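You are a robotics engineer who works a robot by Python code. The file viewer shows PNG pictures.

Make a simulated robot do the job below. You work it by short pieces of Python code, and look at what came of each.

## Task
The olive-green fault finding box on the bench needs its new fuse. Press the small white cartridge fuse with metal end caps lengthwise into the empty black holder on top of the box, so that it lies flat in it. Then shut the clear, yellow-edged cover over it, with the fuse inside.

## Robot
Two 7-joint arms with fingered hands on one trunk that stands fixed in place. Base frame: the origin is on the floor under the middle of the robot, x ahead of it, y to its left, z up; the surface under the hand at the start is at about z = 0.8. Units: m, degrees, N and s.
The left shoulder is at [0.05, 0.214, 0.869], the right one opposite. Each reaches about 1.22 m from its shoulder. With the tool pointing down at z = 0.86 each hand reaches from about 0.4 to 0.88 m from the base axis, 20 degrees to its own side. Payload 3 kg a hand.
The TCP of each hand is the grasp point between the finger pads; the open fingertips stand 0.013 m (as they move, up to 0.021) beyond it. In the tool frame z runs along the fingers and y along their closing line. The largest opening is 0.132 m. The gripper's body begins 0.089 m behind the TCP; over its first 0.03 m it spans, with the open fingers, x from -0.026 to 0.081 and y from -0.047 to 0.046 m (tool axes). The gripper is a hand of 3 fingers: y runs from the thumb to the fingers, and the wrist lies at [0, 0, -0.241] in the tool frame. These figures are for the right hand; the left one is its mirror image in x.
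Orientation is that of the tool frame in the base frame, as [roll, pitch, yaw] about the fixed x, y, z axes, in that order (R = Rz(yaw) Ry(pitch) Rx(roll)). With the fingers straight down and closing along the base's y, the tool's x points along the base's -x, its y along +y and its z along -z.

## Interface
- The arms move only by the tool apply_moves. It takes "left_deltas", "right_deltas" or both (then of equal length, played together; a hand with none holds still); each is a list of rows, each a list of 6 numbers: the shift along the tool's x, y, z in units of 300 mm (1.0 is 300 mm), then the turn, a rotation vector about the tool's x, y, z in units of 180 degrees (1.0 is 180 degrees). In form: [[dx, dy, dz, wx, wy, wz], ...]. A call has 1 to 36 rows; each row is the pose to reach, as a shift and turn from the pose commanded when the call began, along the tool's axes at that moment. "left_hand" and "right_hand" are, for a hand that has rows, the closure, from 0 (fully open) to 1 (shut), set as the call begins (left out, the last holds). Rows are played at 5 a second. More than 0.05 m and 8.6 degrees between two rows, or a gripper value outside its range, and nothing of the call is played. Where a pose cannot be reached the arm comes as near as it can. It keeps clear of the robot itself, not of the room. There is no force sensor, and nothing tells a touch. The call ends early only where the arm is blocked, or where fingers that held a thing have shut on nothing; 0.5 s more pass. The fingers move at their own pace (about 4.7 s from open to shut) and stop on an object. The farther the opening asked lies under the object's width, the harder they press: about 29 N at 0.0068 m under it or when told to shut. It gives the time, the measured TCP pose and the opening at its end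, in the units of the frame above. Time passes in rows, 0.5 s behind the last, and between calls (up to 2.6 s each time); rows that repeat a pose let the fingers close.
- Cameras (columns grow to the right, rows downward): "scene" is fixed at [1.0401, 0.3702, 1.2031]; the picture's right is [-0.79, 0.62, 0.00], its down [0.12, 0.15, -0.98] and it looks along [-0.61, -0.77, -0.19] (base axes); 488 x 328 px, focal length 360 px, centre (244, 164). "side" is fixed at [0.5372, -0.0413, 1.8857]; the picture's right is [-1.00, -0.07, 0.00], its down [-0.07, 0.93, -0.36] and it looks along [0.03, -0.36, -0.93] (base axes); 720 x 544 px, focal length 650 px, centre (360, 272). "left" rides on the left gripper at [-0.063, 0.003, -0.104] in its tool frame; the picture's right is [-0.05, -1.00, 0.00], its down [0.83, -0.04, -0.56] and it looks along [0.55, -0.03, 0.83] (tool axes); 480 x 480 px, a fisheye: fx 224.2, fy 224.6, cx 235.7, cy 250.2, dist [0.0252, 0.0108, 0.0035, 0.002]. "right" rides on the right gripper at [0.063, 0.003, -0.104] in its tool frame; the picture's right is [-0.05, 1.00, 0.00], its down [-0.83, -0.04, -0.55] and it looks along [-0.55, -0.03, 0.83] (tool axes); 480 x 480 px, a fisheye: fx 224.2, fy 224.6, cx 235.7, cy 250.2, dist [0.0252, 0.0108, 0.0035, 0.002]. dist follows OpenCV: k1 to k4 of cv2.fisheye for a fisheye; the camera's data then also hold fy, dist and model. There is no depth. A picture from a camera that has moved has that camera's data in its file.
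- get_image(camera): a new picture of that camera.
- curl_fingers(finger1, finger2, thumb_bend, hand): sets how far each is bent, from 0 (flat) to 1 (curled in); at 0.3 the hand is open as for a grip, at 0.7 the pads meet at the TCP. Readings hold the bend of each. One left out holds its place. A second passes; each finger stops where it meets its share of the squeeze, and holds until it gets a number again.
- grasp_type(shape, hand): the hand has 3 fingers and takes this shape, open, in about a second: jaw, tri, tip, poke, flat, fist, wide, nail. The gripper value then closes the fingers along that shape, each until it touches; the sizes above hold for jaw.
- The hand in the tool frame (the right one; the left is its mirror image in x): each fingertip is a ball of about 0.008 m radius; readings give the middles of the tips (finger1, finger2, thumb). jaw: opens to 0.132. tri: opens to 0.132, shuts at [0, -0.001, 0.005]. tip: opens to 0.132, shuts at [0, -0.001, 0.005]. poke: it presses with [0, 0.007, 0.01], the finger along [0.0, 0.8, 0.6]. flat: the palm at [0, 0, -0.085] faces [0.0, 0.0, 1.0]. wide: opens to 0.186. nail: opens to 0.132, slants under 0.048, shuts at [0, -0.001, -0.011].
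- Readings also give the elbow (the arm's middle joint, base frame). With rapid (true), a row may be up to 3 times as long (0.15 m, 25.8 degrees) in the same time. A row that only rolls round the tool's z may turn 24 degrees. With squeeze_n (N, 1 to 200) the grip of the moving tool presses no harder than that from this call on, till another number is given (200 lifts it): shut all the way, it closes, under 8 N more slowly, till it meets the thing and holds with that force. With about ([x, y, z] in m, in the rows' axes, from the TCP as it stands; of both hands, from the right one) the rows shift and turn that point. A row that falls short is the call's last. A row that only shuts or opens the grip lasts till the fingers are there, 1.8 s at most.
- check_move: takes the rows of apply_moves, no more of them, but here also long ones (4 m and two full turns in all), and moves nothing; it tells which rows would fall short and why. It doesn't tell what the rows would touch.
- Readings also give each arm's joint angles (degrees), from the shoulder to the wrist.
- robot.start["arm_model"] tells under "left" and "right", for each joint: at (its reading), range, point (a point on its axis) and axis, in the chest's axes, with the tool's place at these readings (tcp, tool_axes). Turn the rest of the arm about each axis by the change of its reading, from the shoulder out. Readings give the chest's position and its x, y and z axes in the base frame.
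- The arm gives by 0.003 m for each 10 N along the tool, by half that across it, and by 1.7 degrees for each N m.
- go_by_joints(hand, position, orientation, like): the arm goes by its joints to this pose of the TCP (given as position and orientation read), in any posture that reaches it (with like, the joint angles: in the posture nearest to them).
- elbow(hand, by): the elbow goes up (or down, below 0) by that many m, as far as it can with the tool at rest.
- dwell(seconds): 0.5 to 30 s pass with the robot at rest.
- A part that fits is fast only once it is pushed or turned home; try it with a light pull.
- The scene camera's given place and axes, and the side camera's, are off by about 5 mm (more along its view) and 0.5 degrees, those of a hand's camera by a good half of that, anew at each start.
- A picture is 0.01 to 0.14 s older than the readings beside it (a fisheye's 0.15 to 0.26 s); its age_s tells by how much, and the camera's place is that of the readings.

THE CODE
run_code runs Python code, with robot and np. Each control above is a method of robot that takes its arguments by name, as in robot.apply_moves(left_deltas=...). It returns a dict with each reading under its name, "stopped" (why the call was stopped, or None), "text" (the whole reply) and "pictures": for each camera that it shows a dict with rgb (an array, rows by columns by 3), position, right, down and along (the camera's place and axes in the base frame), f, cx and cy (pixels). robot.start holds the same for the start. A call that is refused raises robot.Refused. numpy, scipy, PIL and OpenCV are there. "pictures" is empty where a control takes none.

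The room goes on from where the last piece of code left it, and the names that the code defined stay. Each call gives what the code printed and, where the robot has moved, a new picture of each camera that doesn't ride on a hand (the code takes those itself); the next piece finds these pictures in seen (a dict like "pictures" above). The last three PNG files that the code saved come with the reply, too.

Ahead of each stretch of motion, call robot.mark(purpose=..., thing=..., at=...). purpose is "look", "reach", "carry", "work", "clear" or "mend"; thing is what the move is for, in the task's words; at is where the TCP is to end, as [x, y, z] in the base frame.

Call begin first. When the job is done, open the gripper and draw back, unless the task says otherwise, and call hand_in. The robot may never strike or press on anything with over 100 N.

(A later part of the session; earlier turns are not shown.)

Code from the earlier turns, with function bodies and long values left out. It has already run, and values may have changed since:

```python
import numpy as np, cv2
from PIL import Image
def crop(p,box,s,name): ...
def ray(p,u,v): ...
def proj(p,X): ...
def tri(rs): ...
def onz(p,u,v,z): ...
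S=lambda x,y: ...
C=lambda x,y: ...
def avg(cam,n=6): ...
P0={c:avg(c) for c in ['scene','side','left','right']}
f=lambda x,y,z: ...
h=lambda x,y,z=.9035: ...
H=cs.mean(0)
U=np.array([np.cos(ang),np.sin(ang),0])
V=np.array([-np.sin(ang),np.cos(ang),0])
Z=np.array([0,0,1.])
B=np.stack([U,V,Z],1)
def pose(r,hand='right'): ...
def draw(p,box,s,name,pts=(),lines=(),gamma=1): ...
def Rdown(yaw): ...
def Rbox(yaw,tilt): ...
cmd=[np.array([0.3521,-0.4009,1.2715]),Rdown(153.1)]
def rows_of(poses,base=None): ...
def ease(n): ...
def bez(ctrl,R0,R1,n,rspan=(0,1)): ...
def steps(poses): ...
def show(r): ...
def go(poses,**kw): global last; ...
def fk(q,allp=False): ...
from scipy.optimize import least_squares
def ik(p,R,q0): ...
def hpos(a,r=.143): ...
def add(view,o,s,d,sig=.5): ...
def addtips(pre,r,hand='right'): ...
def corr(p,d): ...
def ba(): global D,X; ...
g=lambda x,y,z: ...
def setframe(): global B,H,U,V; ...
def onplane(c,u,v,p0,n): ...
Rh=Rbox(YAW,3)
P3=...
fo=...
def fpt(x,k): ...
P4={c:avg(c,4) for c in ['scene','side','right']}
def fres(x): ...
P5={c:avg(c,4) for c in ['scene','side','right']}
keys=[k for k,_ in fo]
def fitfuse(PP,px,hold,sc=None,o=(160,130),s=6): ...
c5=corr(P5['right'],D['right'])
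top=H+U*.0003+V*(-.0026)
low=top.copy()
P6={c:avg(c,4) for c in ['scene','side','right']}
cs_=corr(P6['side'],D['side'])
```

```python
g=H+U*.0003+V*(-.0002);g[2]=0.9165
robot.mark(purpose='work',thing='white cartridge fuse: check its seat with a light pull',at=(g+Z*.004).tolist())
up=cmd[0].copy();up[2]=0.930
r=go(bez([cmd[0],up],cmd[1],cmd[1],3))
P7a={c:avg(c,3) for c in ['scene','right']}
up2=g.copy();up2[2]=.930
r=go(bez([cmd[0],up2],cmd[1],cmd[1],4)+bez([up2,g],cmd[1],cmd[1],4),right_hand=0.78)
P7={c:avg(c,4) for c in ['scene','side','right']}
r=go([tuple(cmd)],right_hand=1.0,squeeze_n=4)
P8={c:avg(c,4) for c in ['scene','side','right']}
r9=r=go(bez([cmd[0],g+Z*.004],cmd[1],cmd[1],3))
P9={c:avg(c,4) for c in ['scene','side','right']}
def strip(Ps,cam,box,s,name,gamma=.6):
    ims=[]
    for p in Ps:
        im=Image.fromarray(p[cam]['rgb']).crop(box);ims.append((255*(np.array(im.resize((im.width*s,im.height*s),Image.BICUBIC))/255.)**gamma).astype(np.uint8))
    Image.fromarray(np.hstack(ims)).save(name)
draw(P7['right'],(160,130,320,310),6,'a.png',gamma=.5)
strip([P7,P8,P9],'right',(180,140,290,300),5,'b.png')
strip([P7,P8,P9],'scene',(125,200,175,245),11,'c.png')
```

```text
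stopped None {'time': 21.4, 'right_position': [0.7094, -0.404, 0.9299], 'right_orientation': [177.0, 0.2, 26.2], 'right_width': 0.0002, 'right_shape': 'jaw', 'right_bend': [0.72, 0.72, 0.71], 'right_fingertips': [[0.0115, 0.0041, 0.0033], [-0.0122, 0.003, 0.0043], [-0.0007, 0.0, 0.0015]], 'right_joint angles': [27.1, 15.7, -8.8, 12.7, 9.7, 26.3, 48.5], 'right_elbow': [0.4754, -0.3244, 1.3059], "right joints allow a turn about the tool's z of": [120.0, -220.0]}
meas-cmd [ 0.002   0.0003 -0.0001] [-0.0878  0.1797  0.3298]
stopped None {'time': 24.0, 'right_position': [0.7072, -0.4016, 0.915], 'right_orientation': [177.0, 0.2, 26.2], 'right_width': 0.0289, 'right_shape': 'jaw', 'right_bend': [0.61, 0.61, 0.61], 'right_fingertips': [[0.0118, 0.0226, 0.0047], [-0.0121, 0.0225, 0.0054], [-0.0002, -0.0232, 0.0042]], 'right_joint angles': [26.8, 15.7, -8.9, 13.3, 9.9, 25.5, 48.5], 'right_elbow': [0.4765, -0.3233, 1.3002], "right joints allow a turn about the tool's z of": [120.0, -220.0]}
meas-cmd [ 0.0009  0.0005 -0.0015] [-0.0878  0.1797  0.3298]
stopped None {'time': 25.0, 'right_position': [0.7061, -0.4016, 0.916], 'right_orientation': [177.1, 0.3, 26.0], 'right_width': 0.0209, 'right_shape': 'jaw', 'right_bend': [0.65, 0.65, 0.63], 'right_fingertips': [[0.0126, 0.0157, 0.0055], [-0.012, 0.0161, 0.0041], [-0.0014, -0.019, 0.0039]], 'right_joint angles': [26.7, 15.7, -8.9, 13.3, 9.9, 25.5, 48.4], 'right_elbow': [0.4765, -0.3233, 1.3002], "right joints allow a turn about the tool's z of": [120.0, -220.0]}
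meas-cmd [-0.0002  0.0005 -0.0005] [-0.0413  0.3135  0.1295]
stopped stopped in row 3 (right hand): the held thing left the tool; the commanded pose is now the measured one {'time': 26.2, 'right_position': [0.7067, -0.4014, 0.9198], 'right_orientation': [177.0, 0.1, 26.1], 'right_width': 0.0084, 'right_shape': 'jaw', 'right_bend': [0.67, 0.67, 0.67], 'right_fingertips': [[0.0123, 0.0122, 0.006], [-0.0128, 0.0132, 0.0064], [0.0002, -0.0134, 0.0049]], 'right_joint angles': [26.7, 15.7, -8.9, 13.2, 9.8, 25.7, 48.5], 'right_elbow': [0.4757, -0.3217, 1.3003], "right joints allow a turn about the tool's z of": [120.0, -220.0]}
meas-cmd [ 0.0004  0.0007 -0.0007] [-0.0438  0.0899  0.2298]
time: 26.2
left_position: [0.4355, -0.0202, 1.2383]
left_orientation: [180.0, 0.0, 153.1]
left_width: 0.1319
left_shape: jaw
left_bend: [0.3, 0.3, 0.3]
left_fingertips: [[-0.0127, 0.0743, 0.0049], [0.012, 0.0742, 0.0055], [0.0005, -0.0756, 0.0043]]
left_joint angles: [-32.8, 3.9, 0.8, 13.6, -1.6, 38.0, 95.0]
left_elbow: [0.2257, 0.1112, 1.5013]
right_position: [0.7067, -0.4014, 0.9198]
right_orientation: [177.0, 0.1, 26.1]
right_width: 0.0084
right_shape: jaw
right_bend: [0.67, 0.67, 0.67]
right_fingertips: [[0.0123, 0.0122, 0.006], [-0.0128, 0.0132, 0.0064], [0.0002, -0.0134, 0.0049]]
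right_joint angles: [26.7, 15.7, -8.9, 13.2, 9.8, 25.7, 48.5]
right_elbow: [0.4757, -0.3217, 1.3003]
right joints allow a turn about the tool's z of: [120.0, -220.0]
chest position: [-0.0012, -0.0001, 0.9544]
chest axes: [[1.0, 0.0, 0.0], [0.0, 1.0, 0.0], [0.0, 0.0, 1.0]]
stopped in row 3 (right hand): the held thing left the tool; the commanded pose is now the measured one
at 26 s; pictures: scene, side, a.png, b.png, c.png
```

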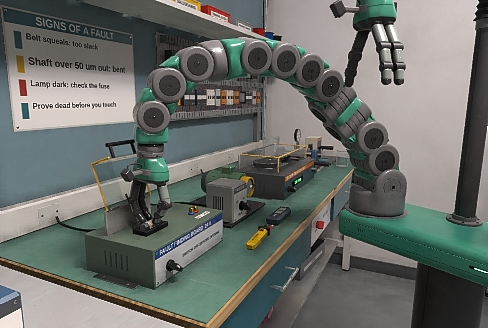

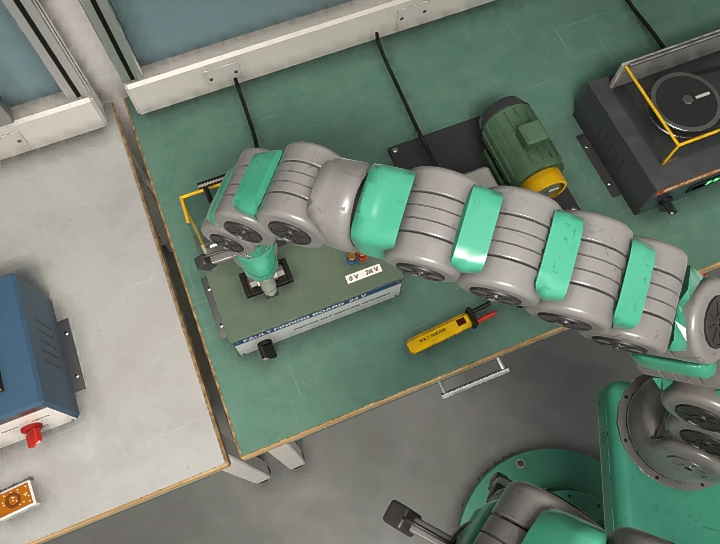

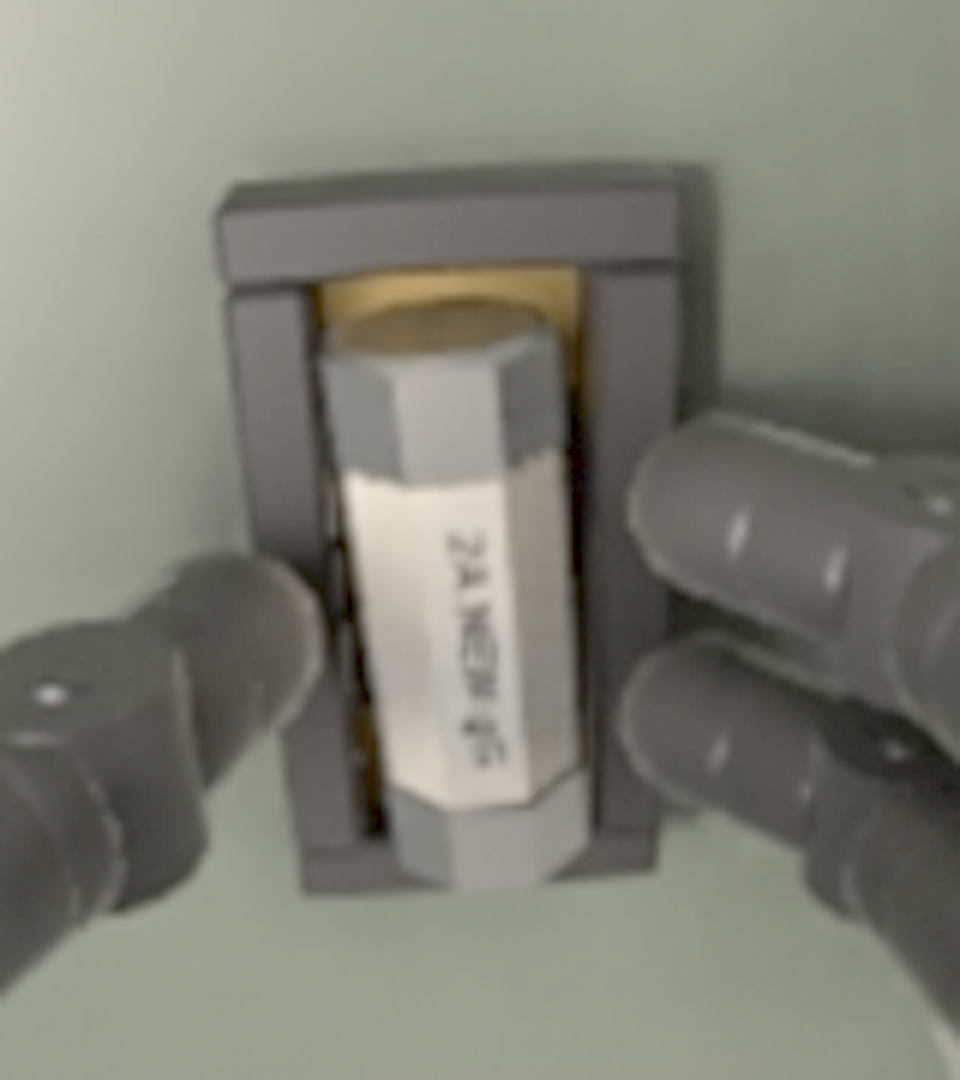

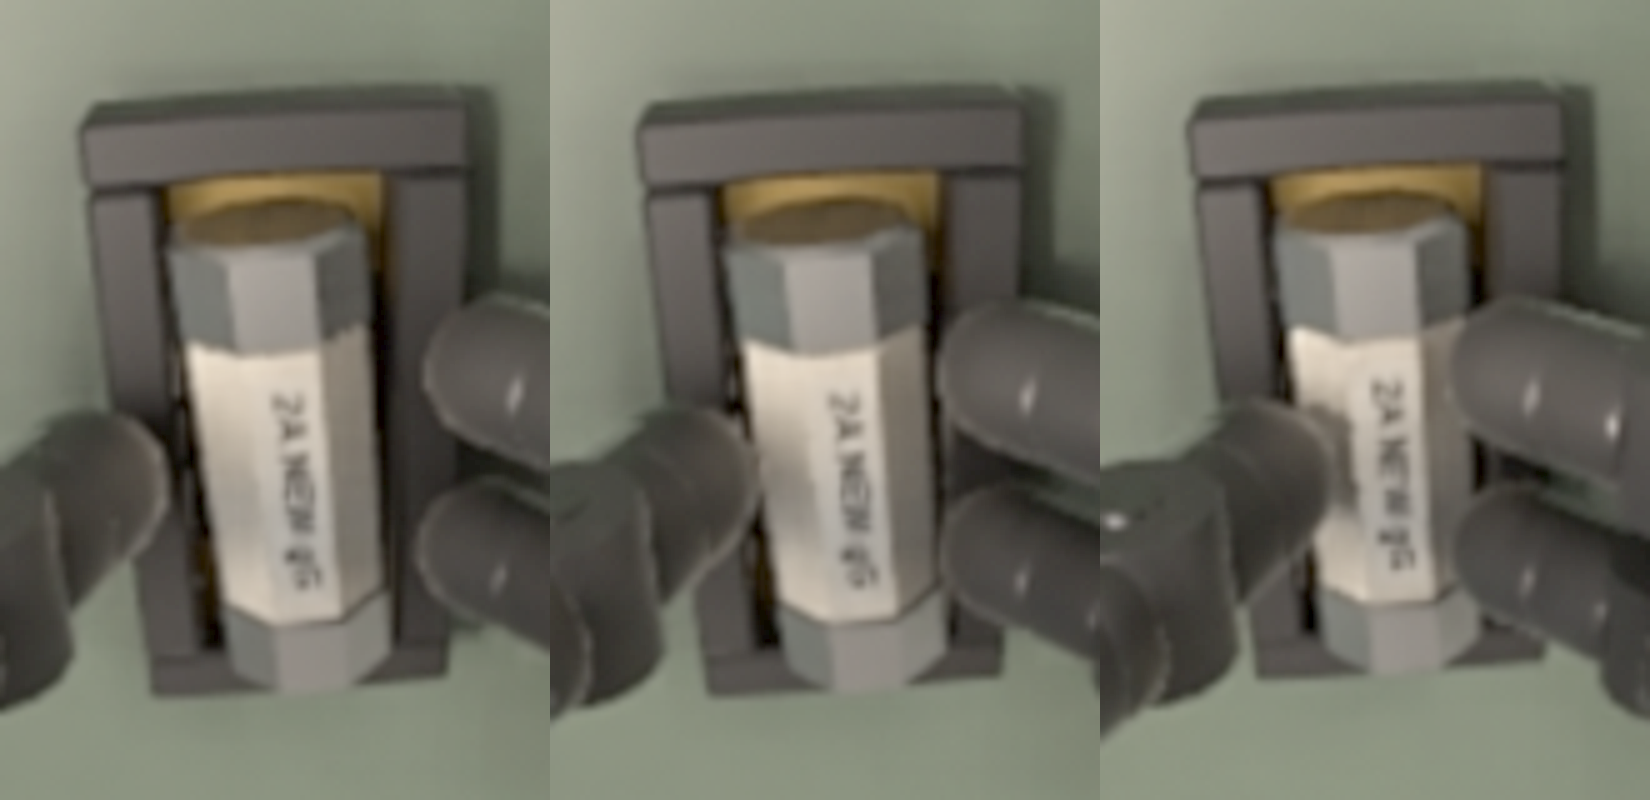

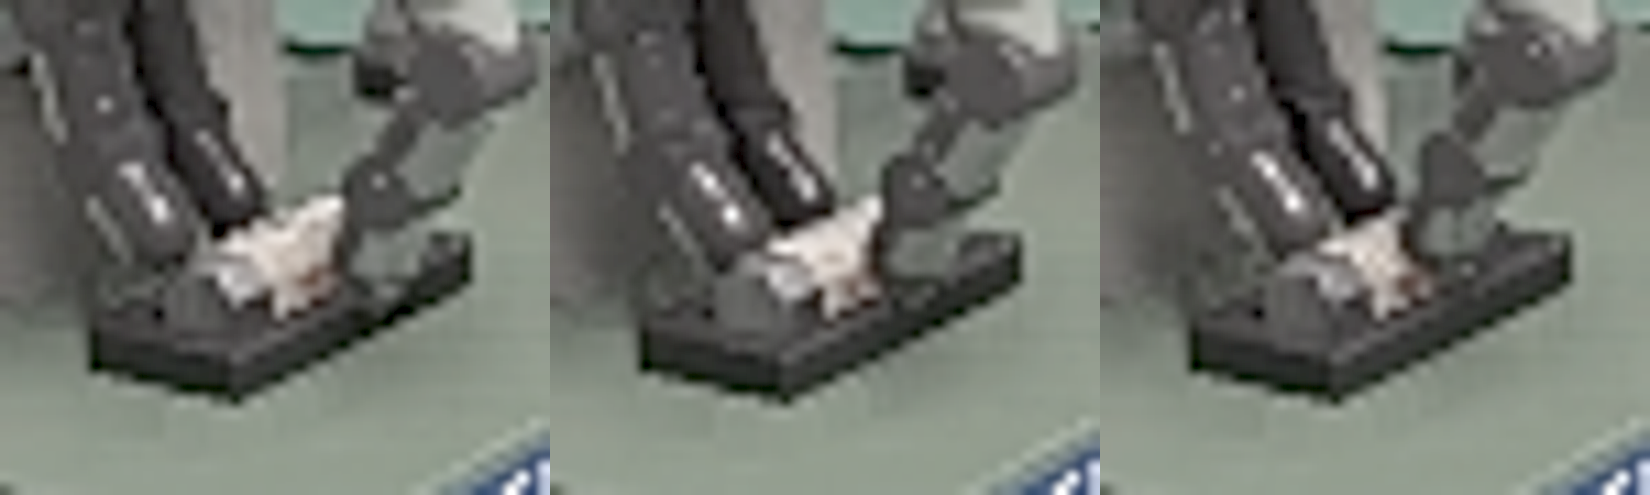

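```python
cmd[0],cmd[1]=pose(r9)
x7=fitfuse(P7,[(395,370),(497,365),(322,360),(561,336),(404,485),(504,480),(336,468),(568,447),(448,813),(531,807),(456,893),(537,888),(397,860),(590,845)],[(216,216),(679,187),(303,895),(659,871)])
draw(P8['right'],(160,130,320,310),6,'a.png',gamma=.5)
draw(P9['right'],(160,130,320,310),6,'b.png',gamma=.5)
strip([P5,P6,P7,P8,P9],'side',(238,252,298,302),6,'c.png')
```

```text
fuse [0.0001 0.     0.004 ] [-1.4802 -0.725   2.7801] cam [-0.0005  0.0011 -0.0001] rms 0.7707461613359312
at 26 s; pictures: a.png, b.png, c.png
```

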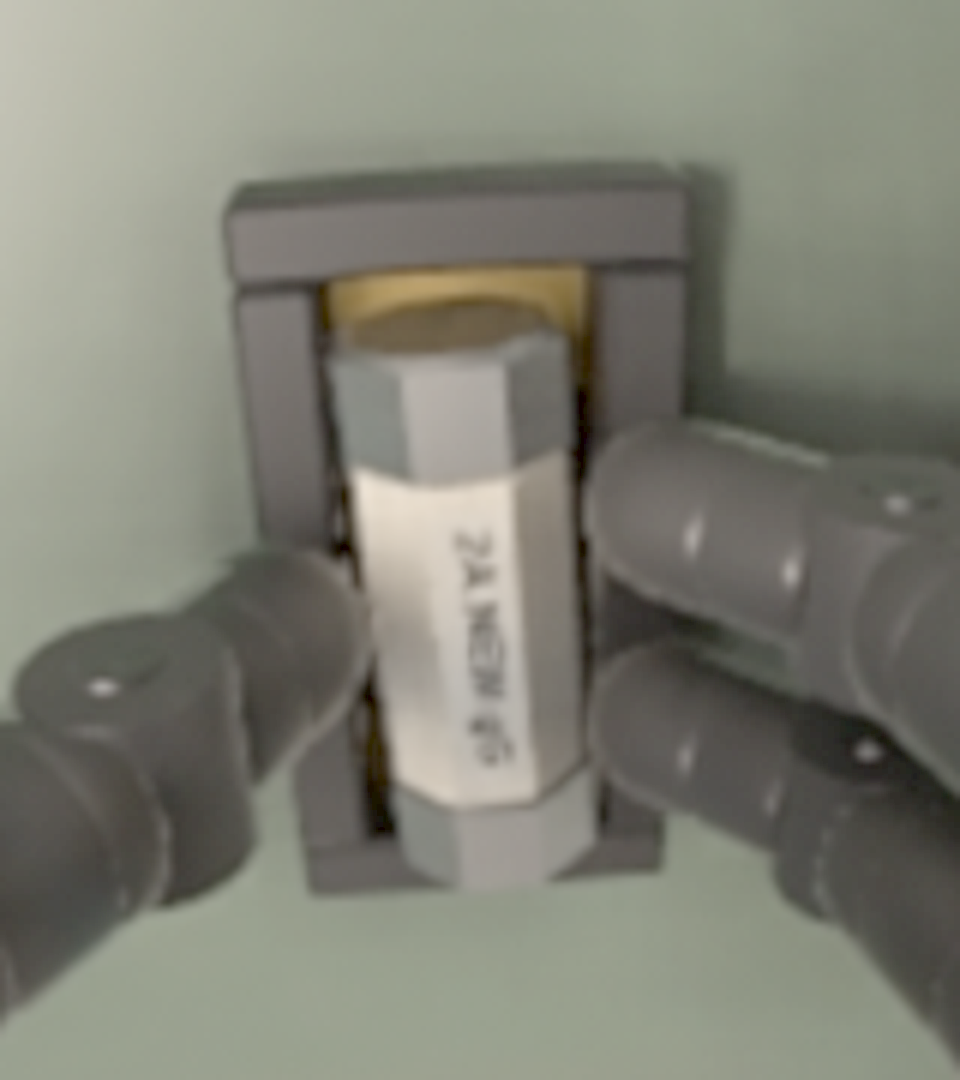

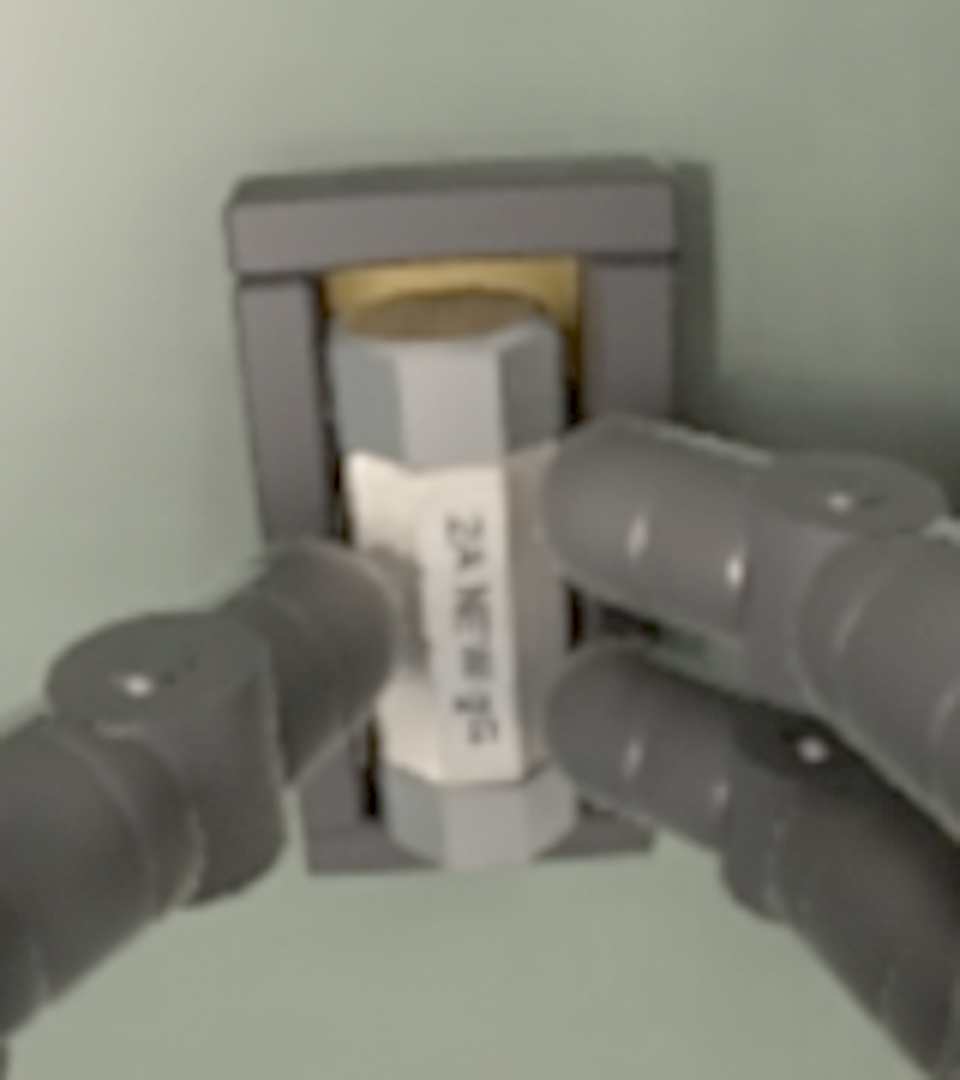

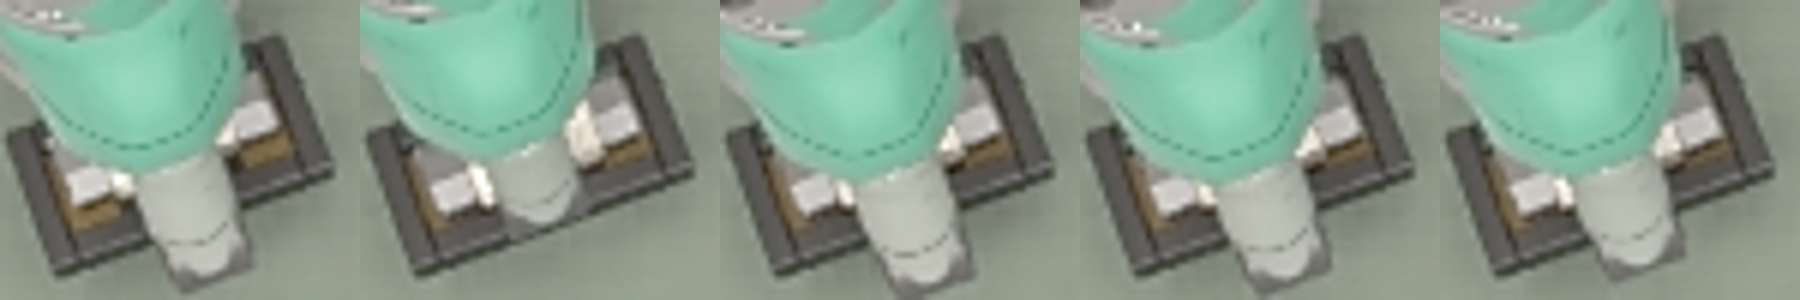

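```python
g=H+U*.0003+V*(-.0002);g[2]=0.9150
robot.mark(purpose='work',thing='white cartridge fuse: check its seat with a light pull',at=(g+Z*.004).tolist())
r=go([tuple(cmd)]+bez([cmd[0],g],cmd[1],Rh,3),right_hand=0.82,squeeze_n=5)
r10=r=go([tuple(cmd)]*4,right_hand=1.0,squeeze_n=5)
P10={c:avg(c,4) for c in ['scene','side','right']}
if not r['stopped']:
    r11=r=go(bez([cmd[0],g+Z*.004],cmd[1],cmd[1],4))
P11={c:avg(c,4) for c in ['scene','side','right']}
strip([P9,P10,P11],'right',(180,140,290,300),5,'b.png')
strip([P9,P10,P11],'scene',(125,200,175,245),11,'c.png')
```

```text
stopped None {'time': 28.0, 'right_position': [0.7064, -0.4012, 0.9163], 'right_orientation': [177.0, 0.1, 26.1], 'right_width': 0.0223, 'right_shape': 'jaw', 'right_bend': [0.62, 0.63, 0.63], 'right_fingertips': [[0.0119, 0.0201, 0.0058], [-0.0123, 0.0198, 0.0063], [-0.0009, -0.0212, 0.0042]], 'right_joint angles': [26.7, 15.7, -8.9, 13.3, 9.8, 25.5, 48.5], 'right_elbow': [0.4773, -0.3259, 1.2967], "right joints allow a turn about the tool's z of": [120.0, -220.0]}
meas-cmd [0.0001 0.0009 0.0013] [-0.0438  0.0899  0.2298]
stopped None {'time': 29.4, 'right_position': [0.7052, -0.3999, 0.9162], 'right_orientation': [177.1, 0.2, 26.1], 'right_width': 0.0141, 'right_shape': 'jaw', 'right_bend': [0.66, 0.66, 0.66], 'right_fingertips': [[0.0123, 0.0138, 0.0043], [-0.0118, 0.0146, 0.005], [-0.0001, -0.0178, 0.0049]], 'right_joint angles': [26.6, 15.7, -8.8, 13.3, 9.9, 25.6, 48.4], 'right_elbow': [0.4773, -0.3259, 1.2967], "right joints allow a turn about the tool's z of": [120.0, -220.0]}
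meas-cmd [-0.0011  0.0022  0.0012] [0.0023 0.2236 0.2296]
stopped None {'time': 30.7, 'right_position': [0.7075, -0.4015, 0.9206], 'right_orientation': [177.0, 0.1, 26.1], 'right_width': 0.0118, 'right_shape': 'jaw', 'right_bend': [0.68, 0.68, 0.66], 'right_fingertips': [[0.0119, 0.0123, 0.0043], [-0.0125, 0.0118, 0.0038], [0.0, -0.0136, 0.0041]], 'right_joint angles': [26.7, 15.7, -8.9, 13.2, 9.8, 25.7, 48.5], 'right_elbow': [0.4785, -0.3226, 1.302], "right joints allow a turn about the tool's z of": [120.0, -220.0]}
meas-cmd [0.0012 0.0006 0.0016] [-0.0438  0.0899  0.2298]
at 31 s; pictures: scene, side, b.png, c.png
```

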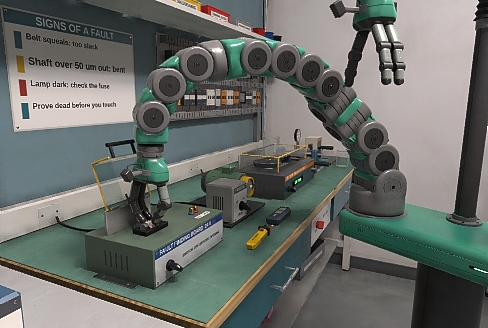

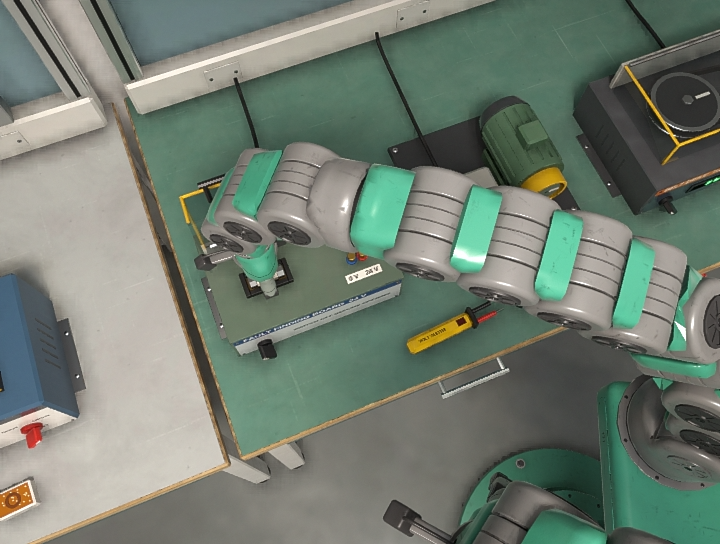

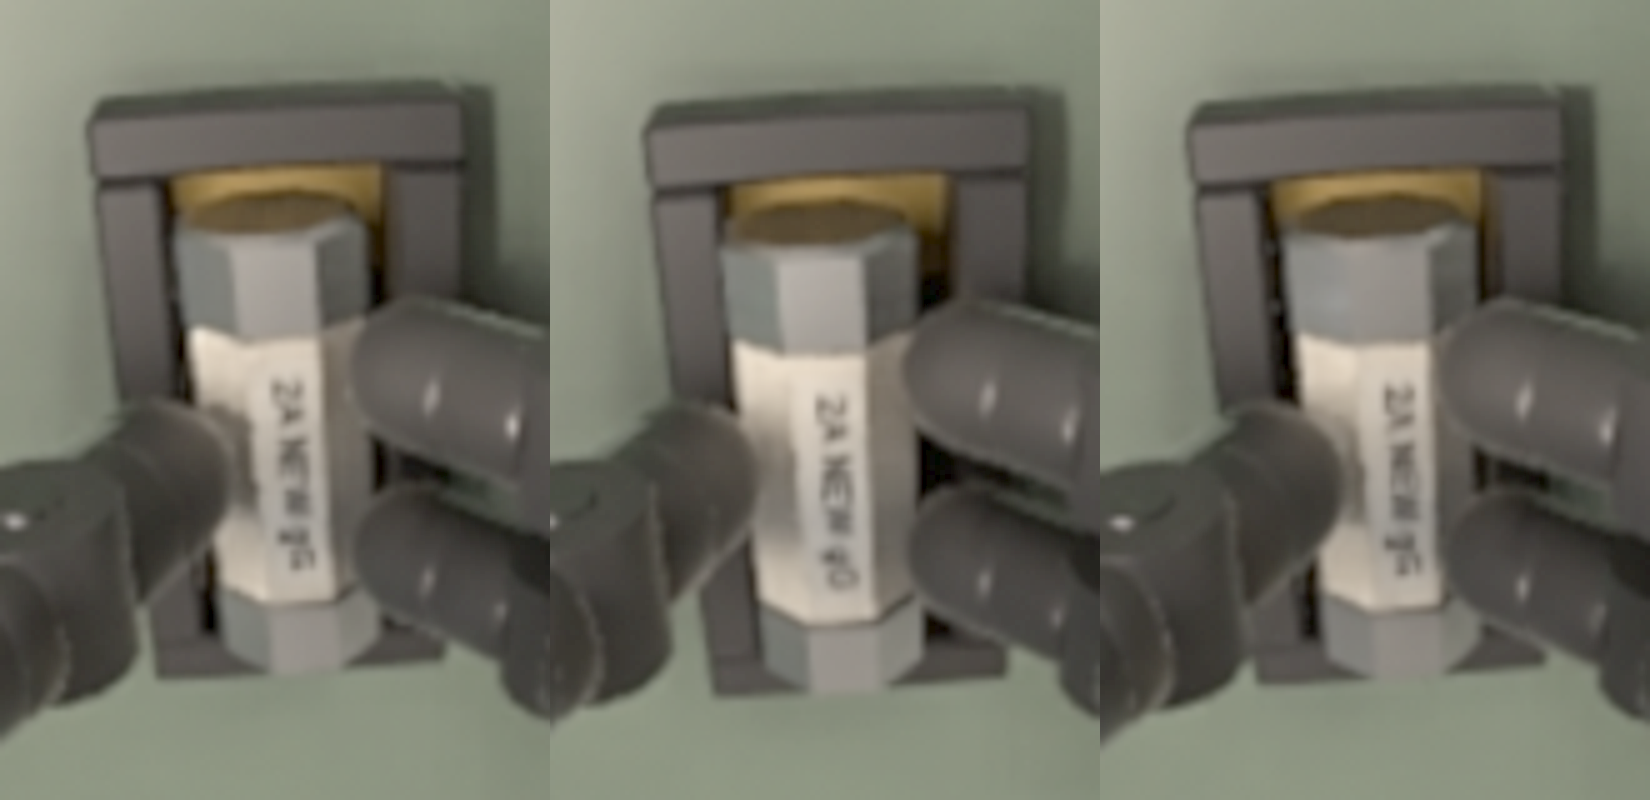

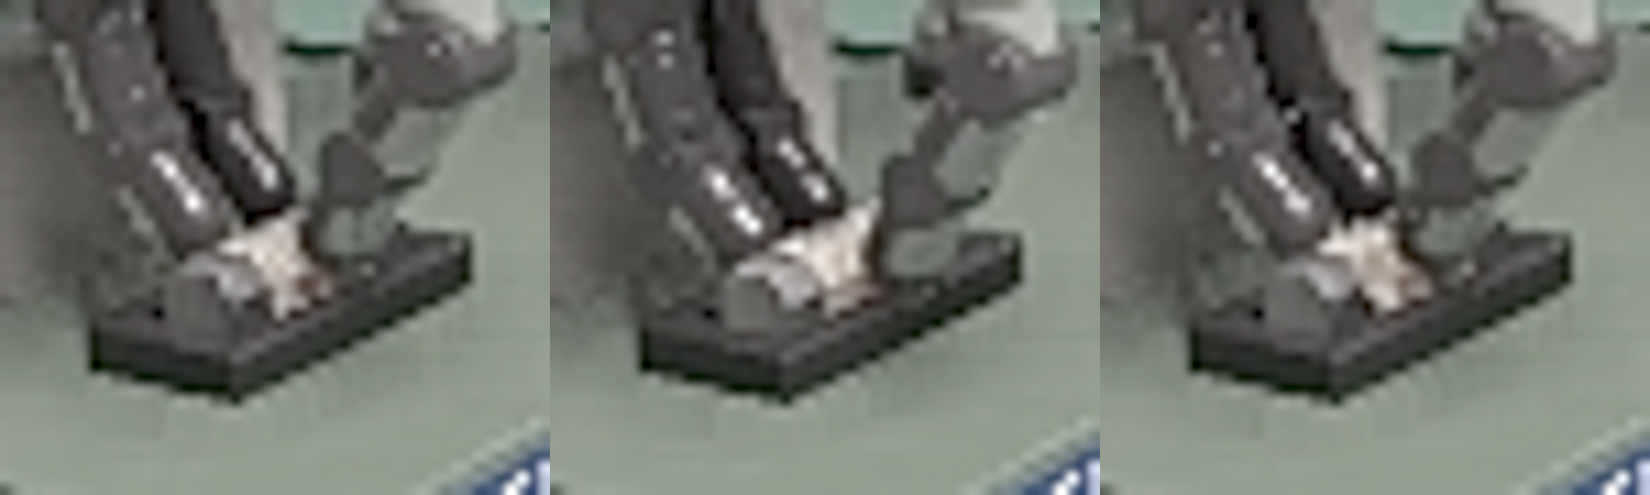

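```python
draw(P10['right'],(160,130,320,310),6,'a.png',gamma=.5)
draw(P11['right'],(160,130,320,310),6,'b.png',gamma=.5)
```

```text
at 31 s; pictures: a.png, b.png
```

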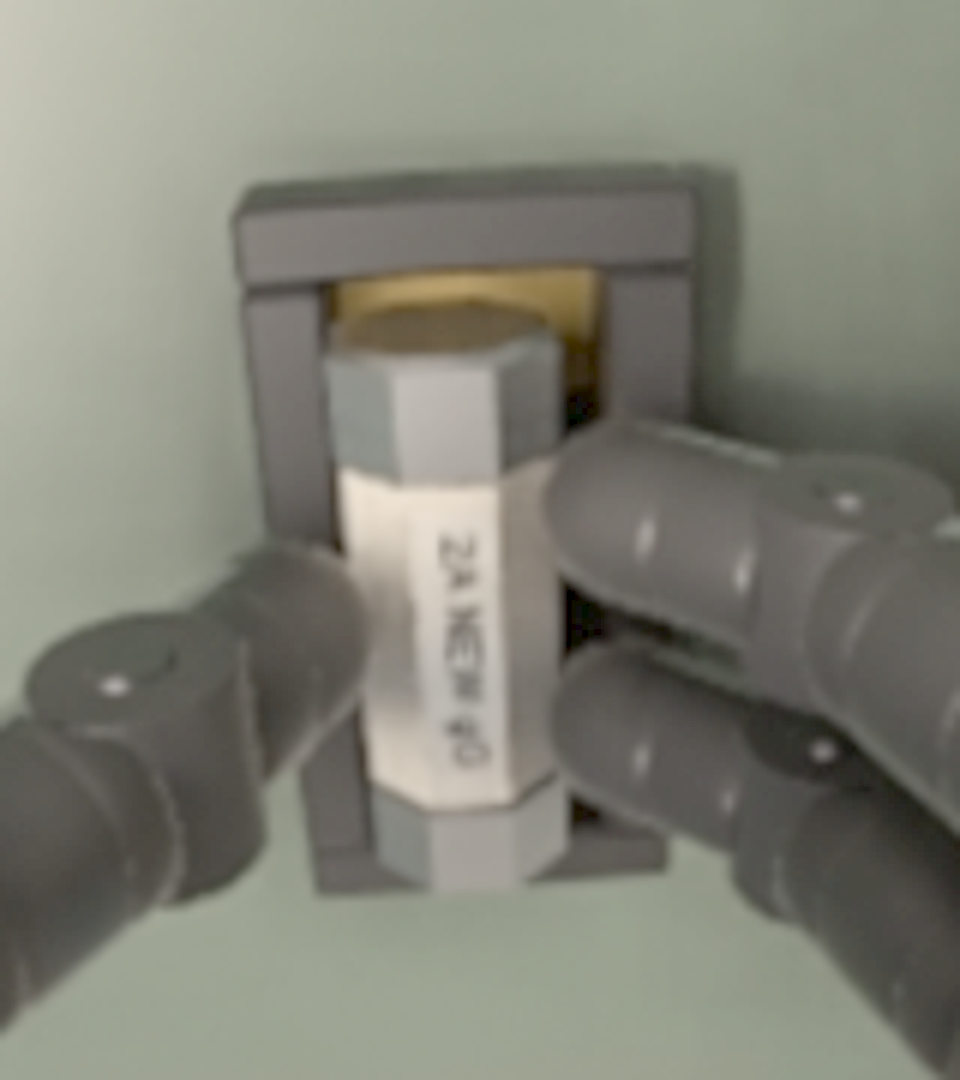

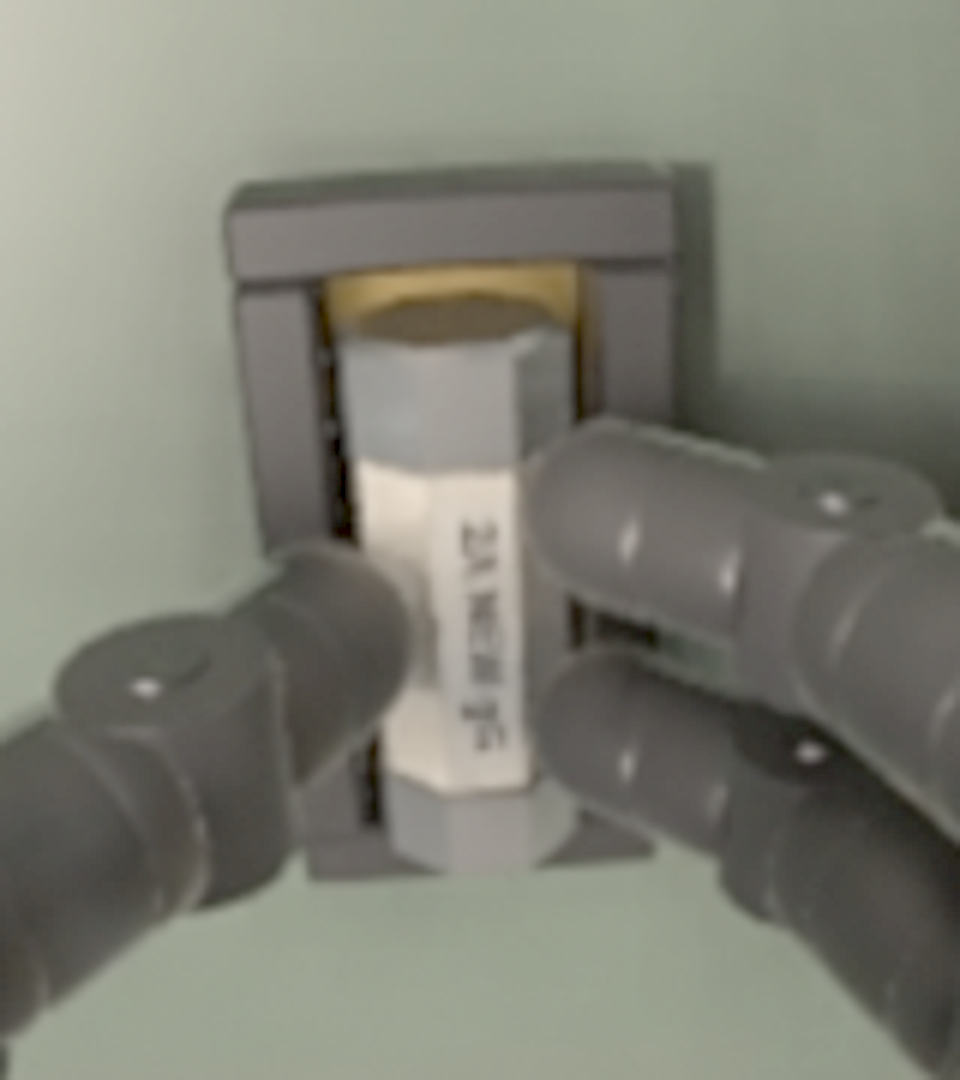

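```python
fitfuse(P10,[(393,370),(494,367),(325,352),(562,336),(399,487),(499,484),(337,466),(564,455),(428,813),(512,810),(433,893),(517,890),(378,860),(570,850)],[(234,215),(697,187),(317,895),(667,871)])
fitfuse(P11,[(415,354),(512,352),(338,337),(573,322),(420,476),(516,469),(350,456),None,(447,797),(529,792),(452,875),(533,870),(390,845),None],[(225,211),(674,181),(308,881),(655,857)])
top=H+U*.0003+V*(-.0008);top[2]=0.9290
low=top.copy();low[2]=0.9150
robot.mark(purpose='work',thing='white cartridge fuse: press it flat in the black holder',at=[float(low[0]),float(low[1]),0.925])
r=go(bez([cmd[0],top],cmd[1],cmd[1],2),right_hand=0.88)
if r['stopped']: cmd[0],cmd[1]=pose(r)
r12=r=go([(top,Rh)]+bez([top,low],Rh,Rh,6),right_hand=1.0,squeeze_n=200)
P12={c:avg(c,4) for c in ['scene','side','right']}
draw(P12['right'],(160,130,320,310),6,'a.png',gamma=.5)
strip([P6,P11,P12],'scene',(125,200,175,245),11,'c.png')
```

```text
fuse [0.0001 0.0025 0.004 ] [-2.538  -0.8013  0.556 ] cam [-0.0004  0.0004  0.0001] rms 0.4378037460566526
fuse [0.0014 0.0002 0.006 ] [ 1.41   -1.924   0.5874] cam [-0.0004 -0.0006 -0.001 ] rms 0.6181403114929706
stopped None {'time': 31.6, 'right_position': [0.7067, -0.4035, 0.9299], 'right_orientation': [176.9, 0.2, 26.1], 'right_width': 0.0155, 'right_shape': 'jaw', 'right_bend': [0.66, 0.66, 0.65], 'right_fingertips': [[0.0121, 0.0148, 0.0059], [-0.012, 0.0144, 0.0051], [0.0, -0.0162, 0.0037]], 'right_joint angles': [26.8, 15.6, -8.7, 12.9, 9.6, 26.2, 48.5], 'right_elbow': [0.4748, -0.3205, 1.3043], "right joints allow a turn about the tool's z of": [120.0, -220.0]}
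meas-cmd [ 0.0001 -0.0008  0.0009] [-0.1775  0.136   0.23  ]
stopped None {'time': 33.9, 'right_position': [0.7075, -0.405, 0.9249], 'right_orientation': [176.7, -0.1, 26.2], 'right_width': 0.0001, 'right_shape': 'jaw', 'right_bend': [0.74, 0.73, 0.74], 'right_fingertips': [[0.0122, -0.0005, 0.0032], [-0.0118, 0.0013, 0.0018], [0.0007, -0.0009, 0.0]], 'right_joint angles': [26.7, 15.6, -8.7, 13.1, 9.5, 25.8, 48.4], 'right_elbow': [0.4757, -0.3214, 1.2999], "right joints allow a turn about the tool's z of": [120.0, -220.0]}
meas-cmd [ 0.0009 -0.0023  0.0099] [-0.2257 -0.2215  0.3295]
at 34 s; pictures: scene, side, a.png, c.png
```

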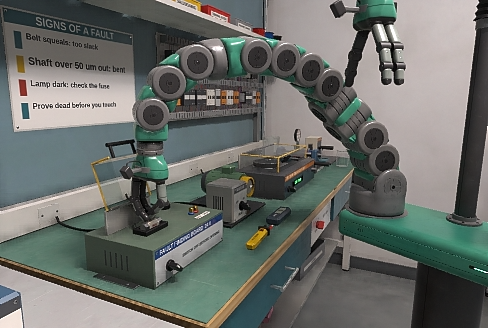

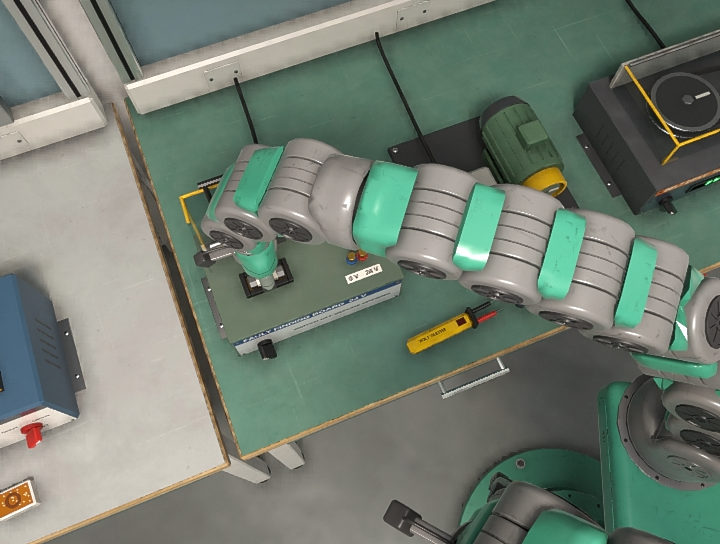

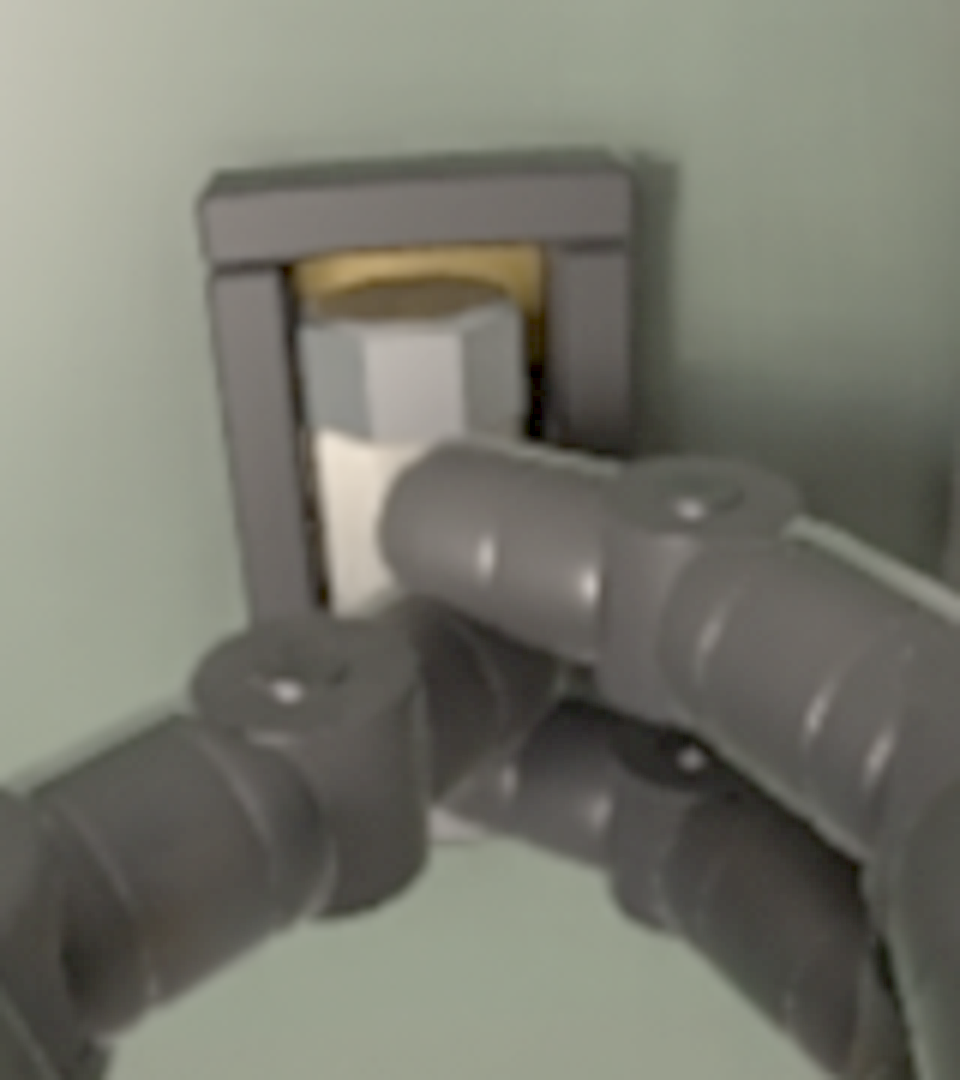

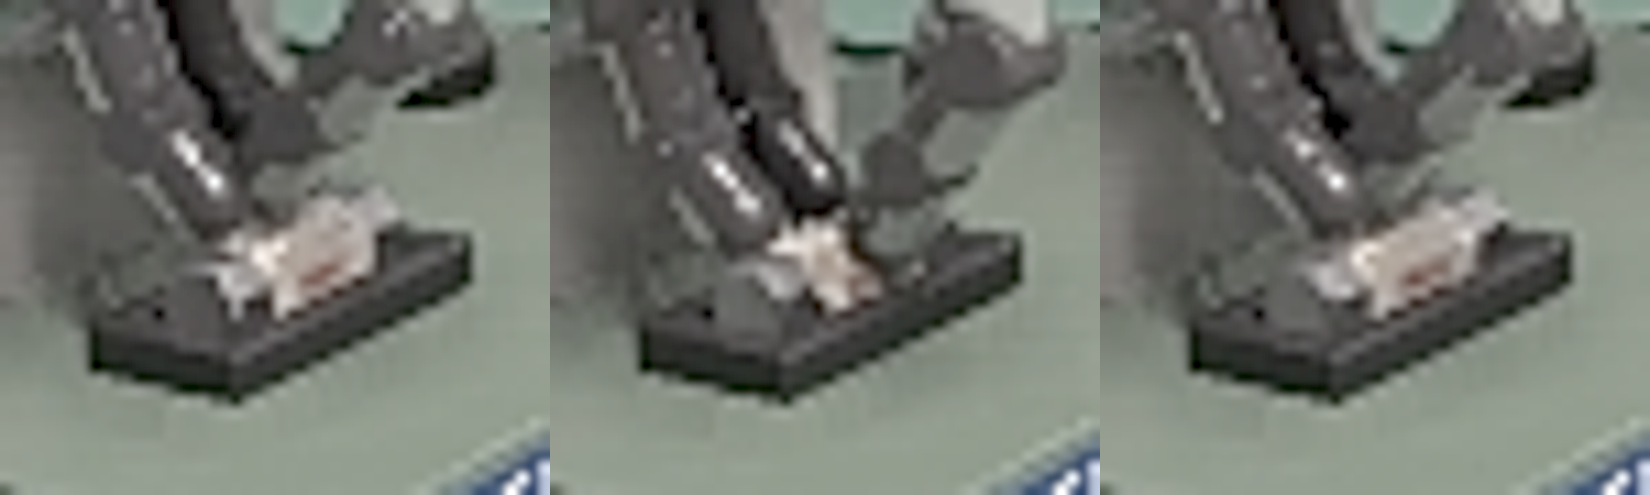

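```python
c3=corr(P3['right'],D['right']);cs_=corr(P0['side'],D['side']);cc_=corr(P0['scene'],D['scene']);c0=corr(P0['right'],D['right'])
def ray2(c,u,v):
    o,d=ray(c,u,v);return ((o-H)@B)[1:],(d@B)[1:]
def tri2(rs):
    A=[];b=[]
    for o,d in rs:
        n=np.array([-d[1],d[0]])/np.linalg.norm(d);A.append(n);b.append(n@o)
    x=np.linalg.lstsq(np.array(A),np.array(b),rcond=None)[0];return x,np.array(A)@x-b
print('rod',tri2([ray2(c3,746/2,240/2),ray2(c3,722/2,440/2),ray2(cs_,160+355/4,140+372/4),ray2(cc_,70+295/5,125+388/5),ray2(c0,200+430/5,170+607/5)]))
print('foot',tri2([ray2(c3,647/2,198/2),ray2(cs_,160+207/4,140+487/4),ray2(cc_,70+188/5,125+552/5)]))
print('bar',tri2([ray2(cs_,160+272/4,140+141/4),ray2(cc_,80+320/8,120+184/8),ray2(c0,200+460/5,170+853/5)]))
for k in X:
    if k[0] in 'hc':print(k,(X[k]-H)@B)
draw(P0['scene'],(80,130,170,245),9,'a.png',gamma=.8)
draw(P0['side'],(170,150,310,275),8,'b.png',gamma=.8)
draw(P3['right'],(240,40,480,260),4,'c.png',gamma=.9)
```

```text
rod (array([-0.0614,  0.05  ]), array([-0.0012,  0.0009, -0.0007, -0.0001,  0.0012]))
foot (array([-0.0621, -0.0088]), array([-0.0003,  0.0003, -0.    ]))
bar (array([-0.0841,  0.1926]), array([ 0.0003,  0.0002, -0.0005]))
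covL [ 0.0741 -0.098   0.1524]
covLf [ 0.074  -0.0455  0.1724]
covR [-0.0725 -0.0985  0.1543]
covRf [-0.0728 -0.0454  0.1724]
hBL [ 0.0396 -0.0205  0.0006]
hBR [-0.0395 -0.0209 -0.0006]
hFL [0.0394 0.0207 0.0004]
hFR [-0.0395  0.0206 -0.0004]
handL [ 0.0443 -0.0825  0.1938]
handR [-0.0435 -0.0826  0.1936]
hingeL [ 0.0745 -0.0592  0.0502]
hingeR [-0.0728 -0.0587  0.0517]
at 34 s; pictures: a.png, b.png, c.png
```

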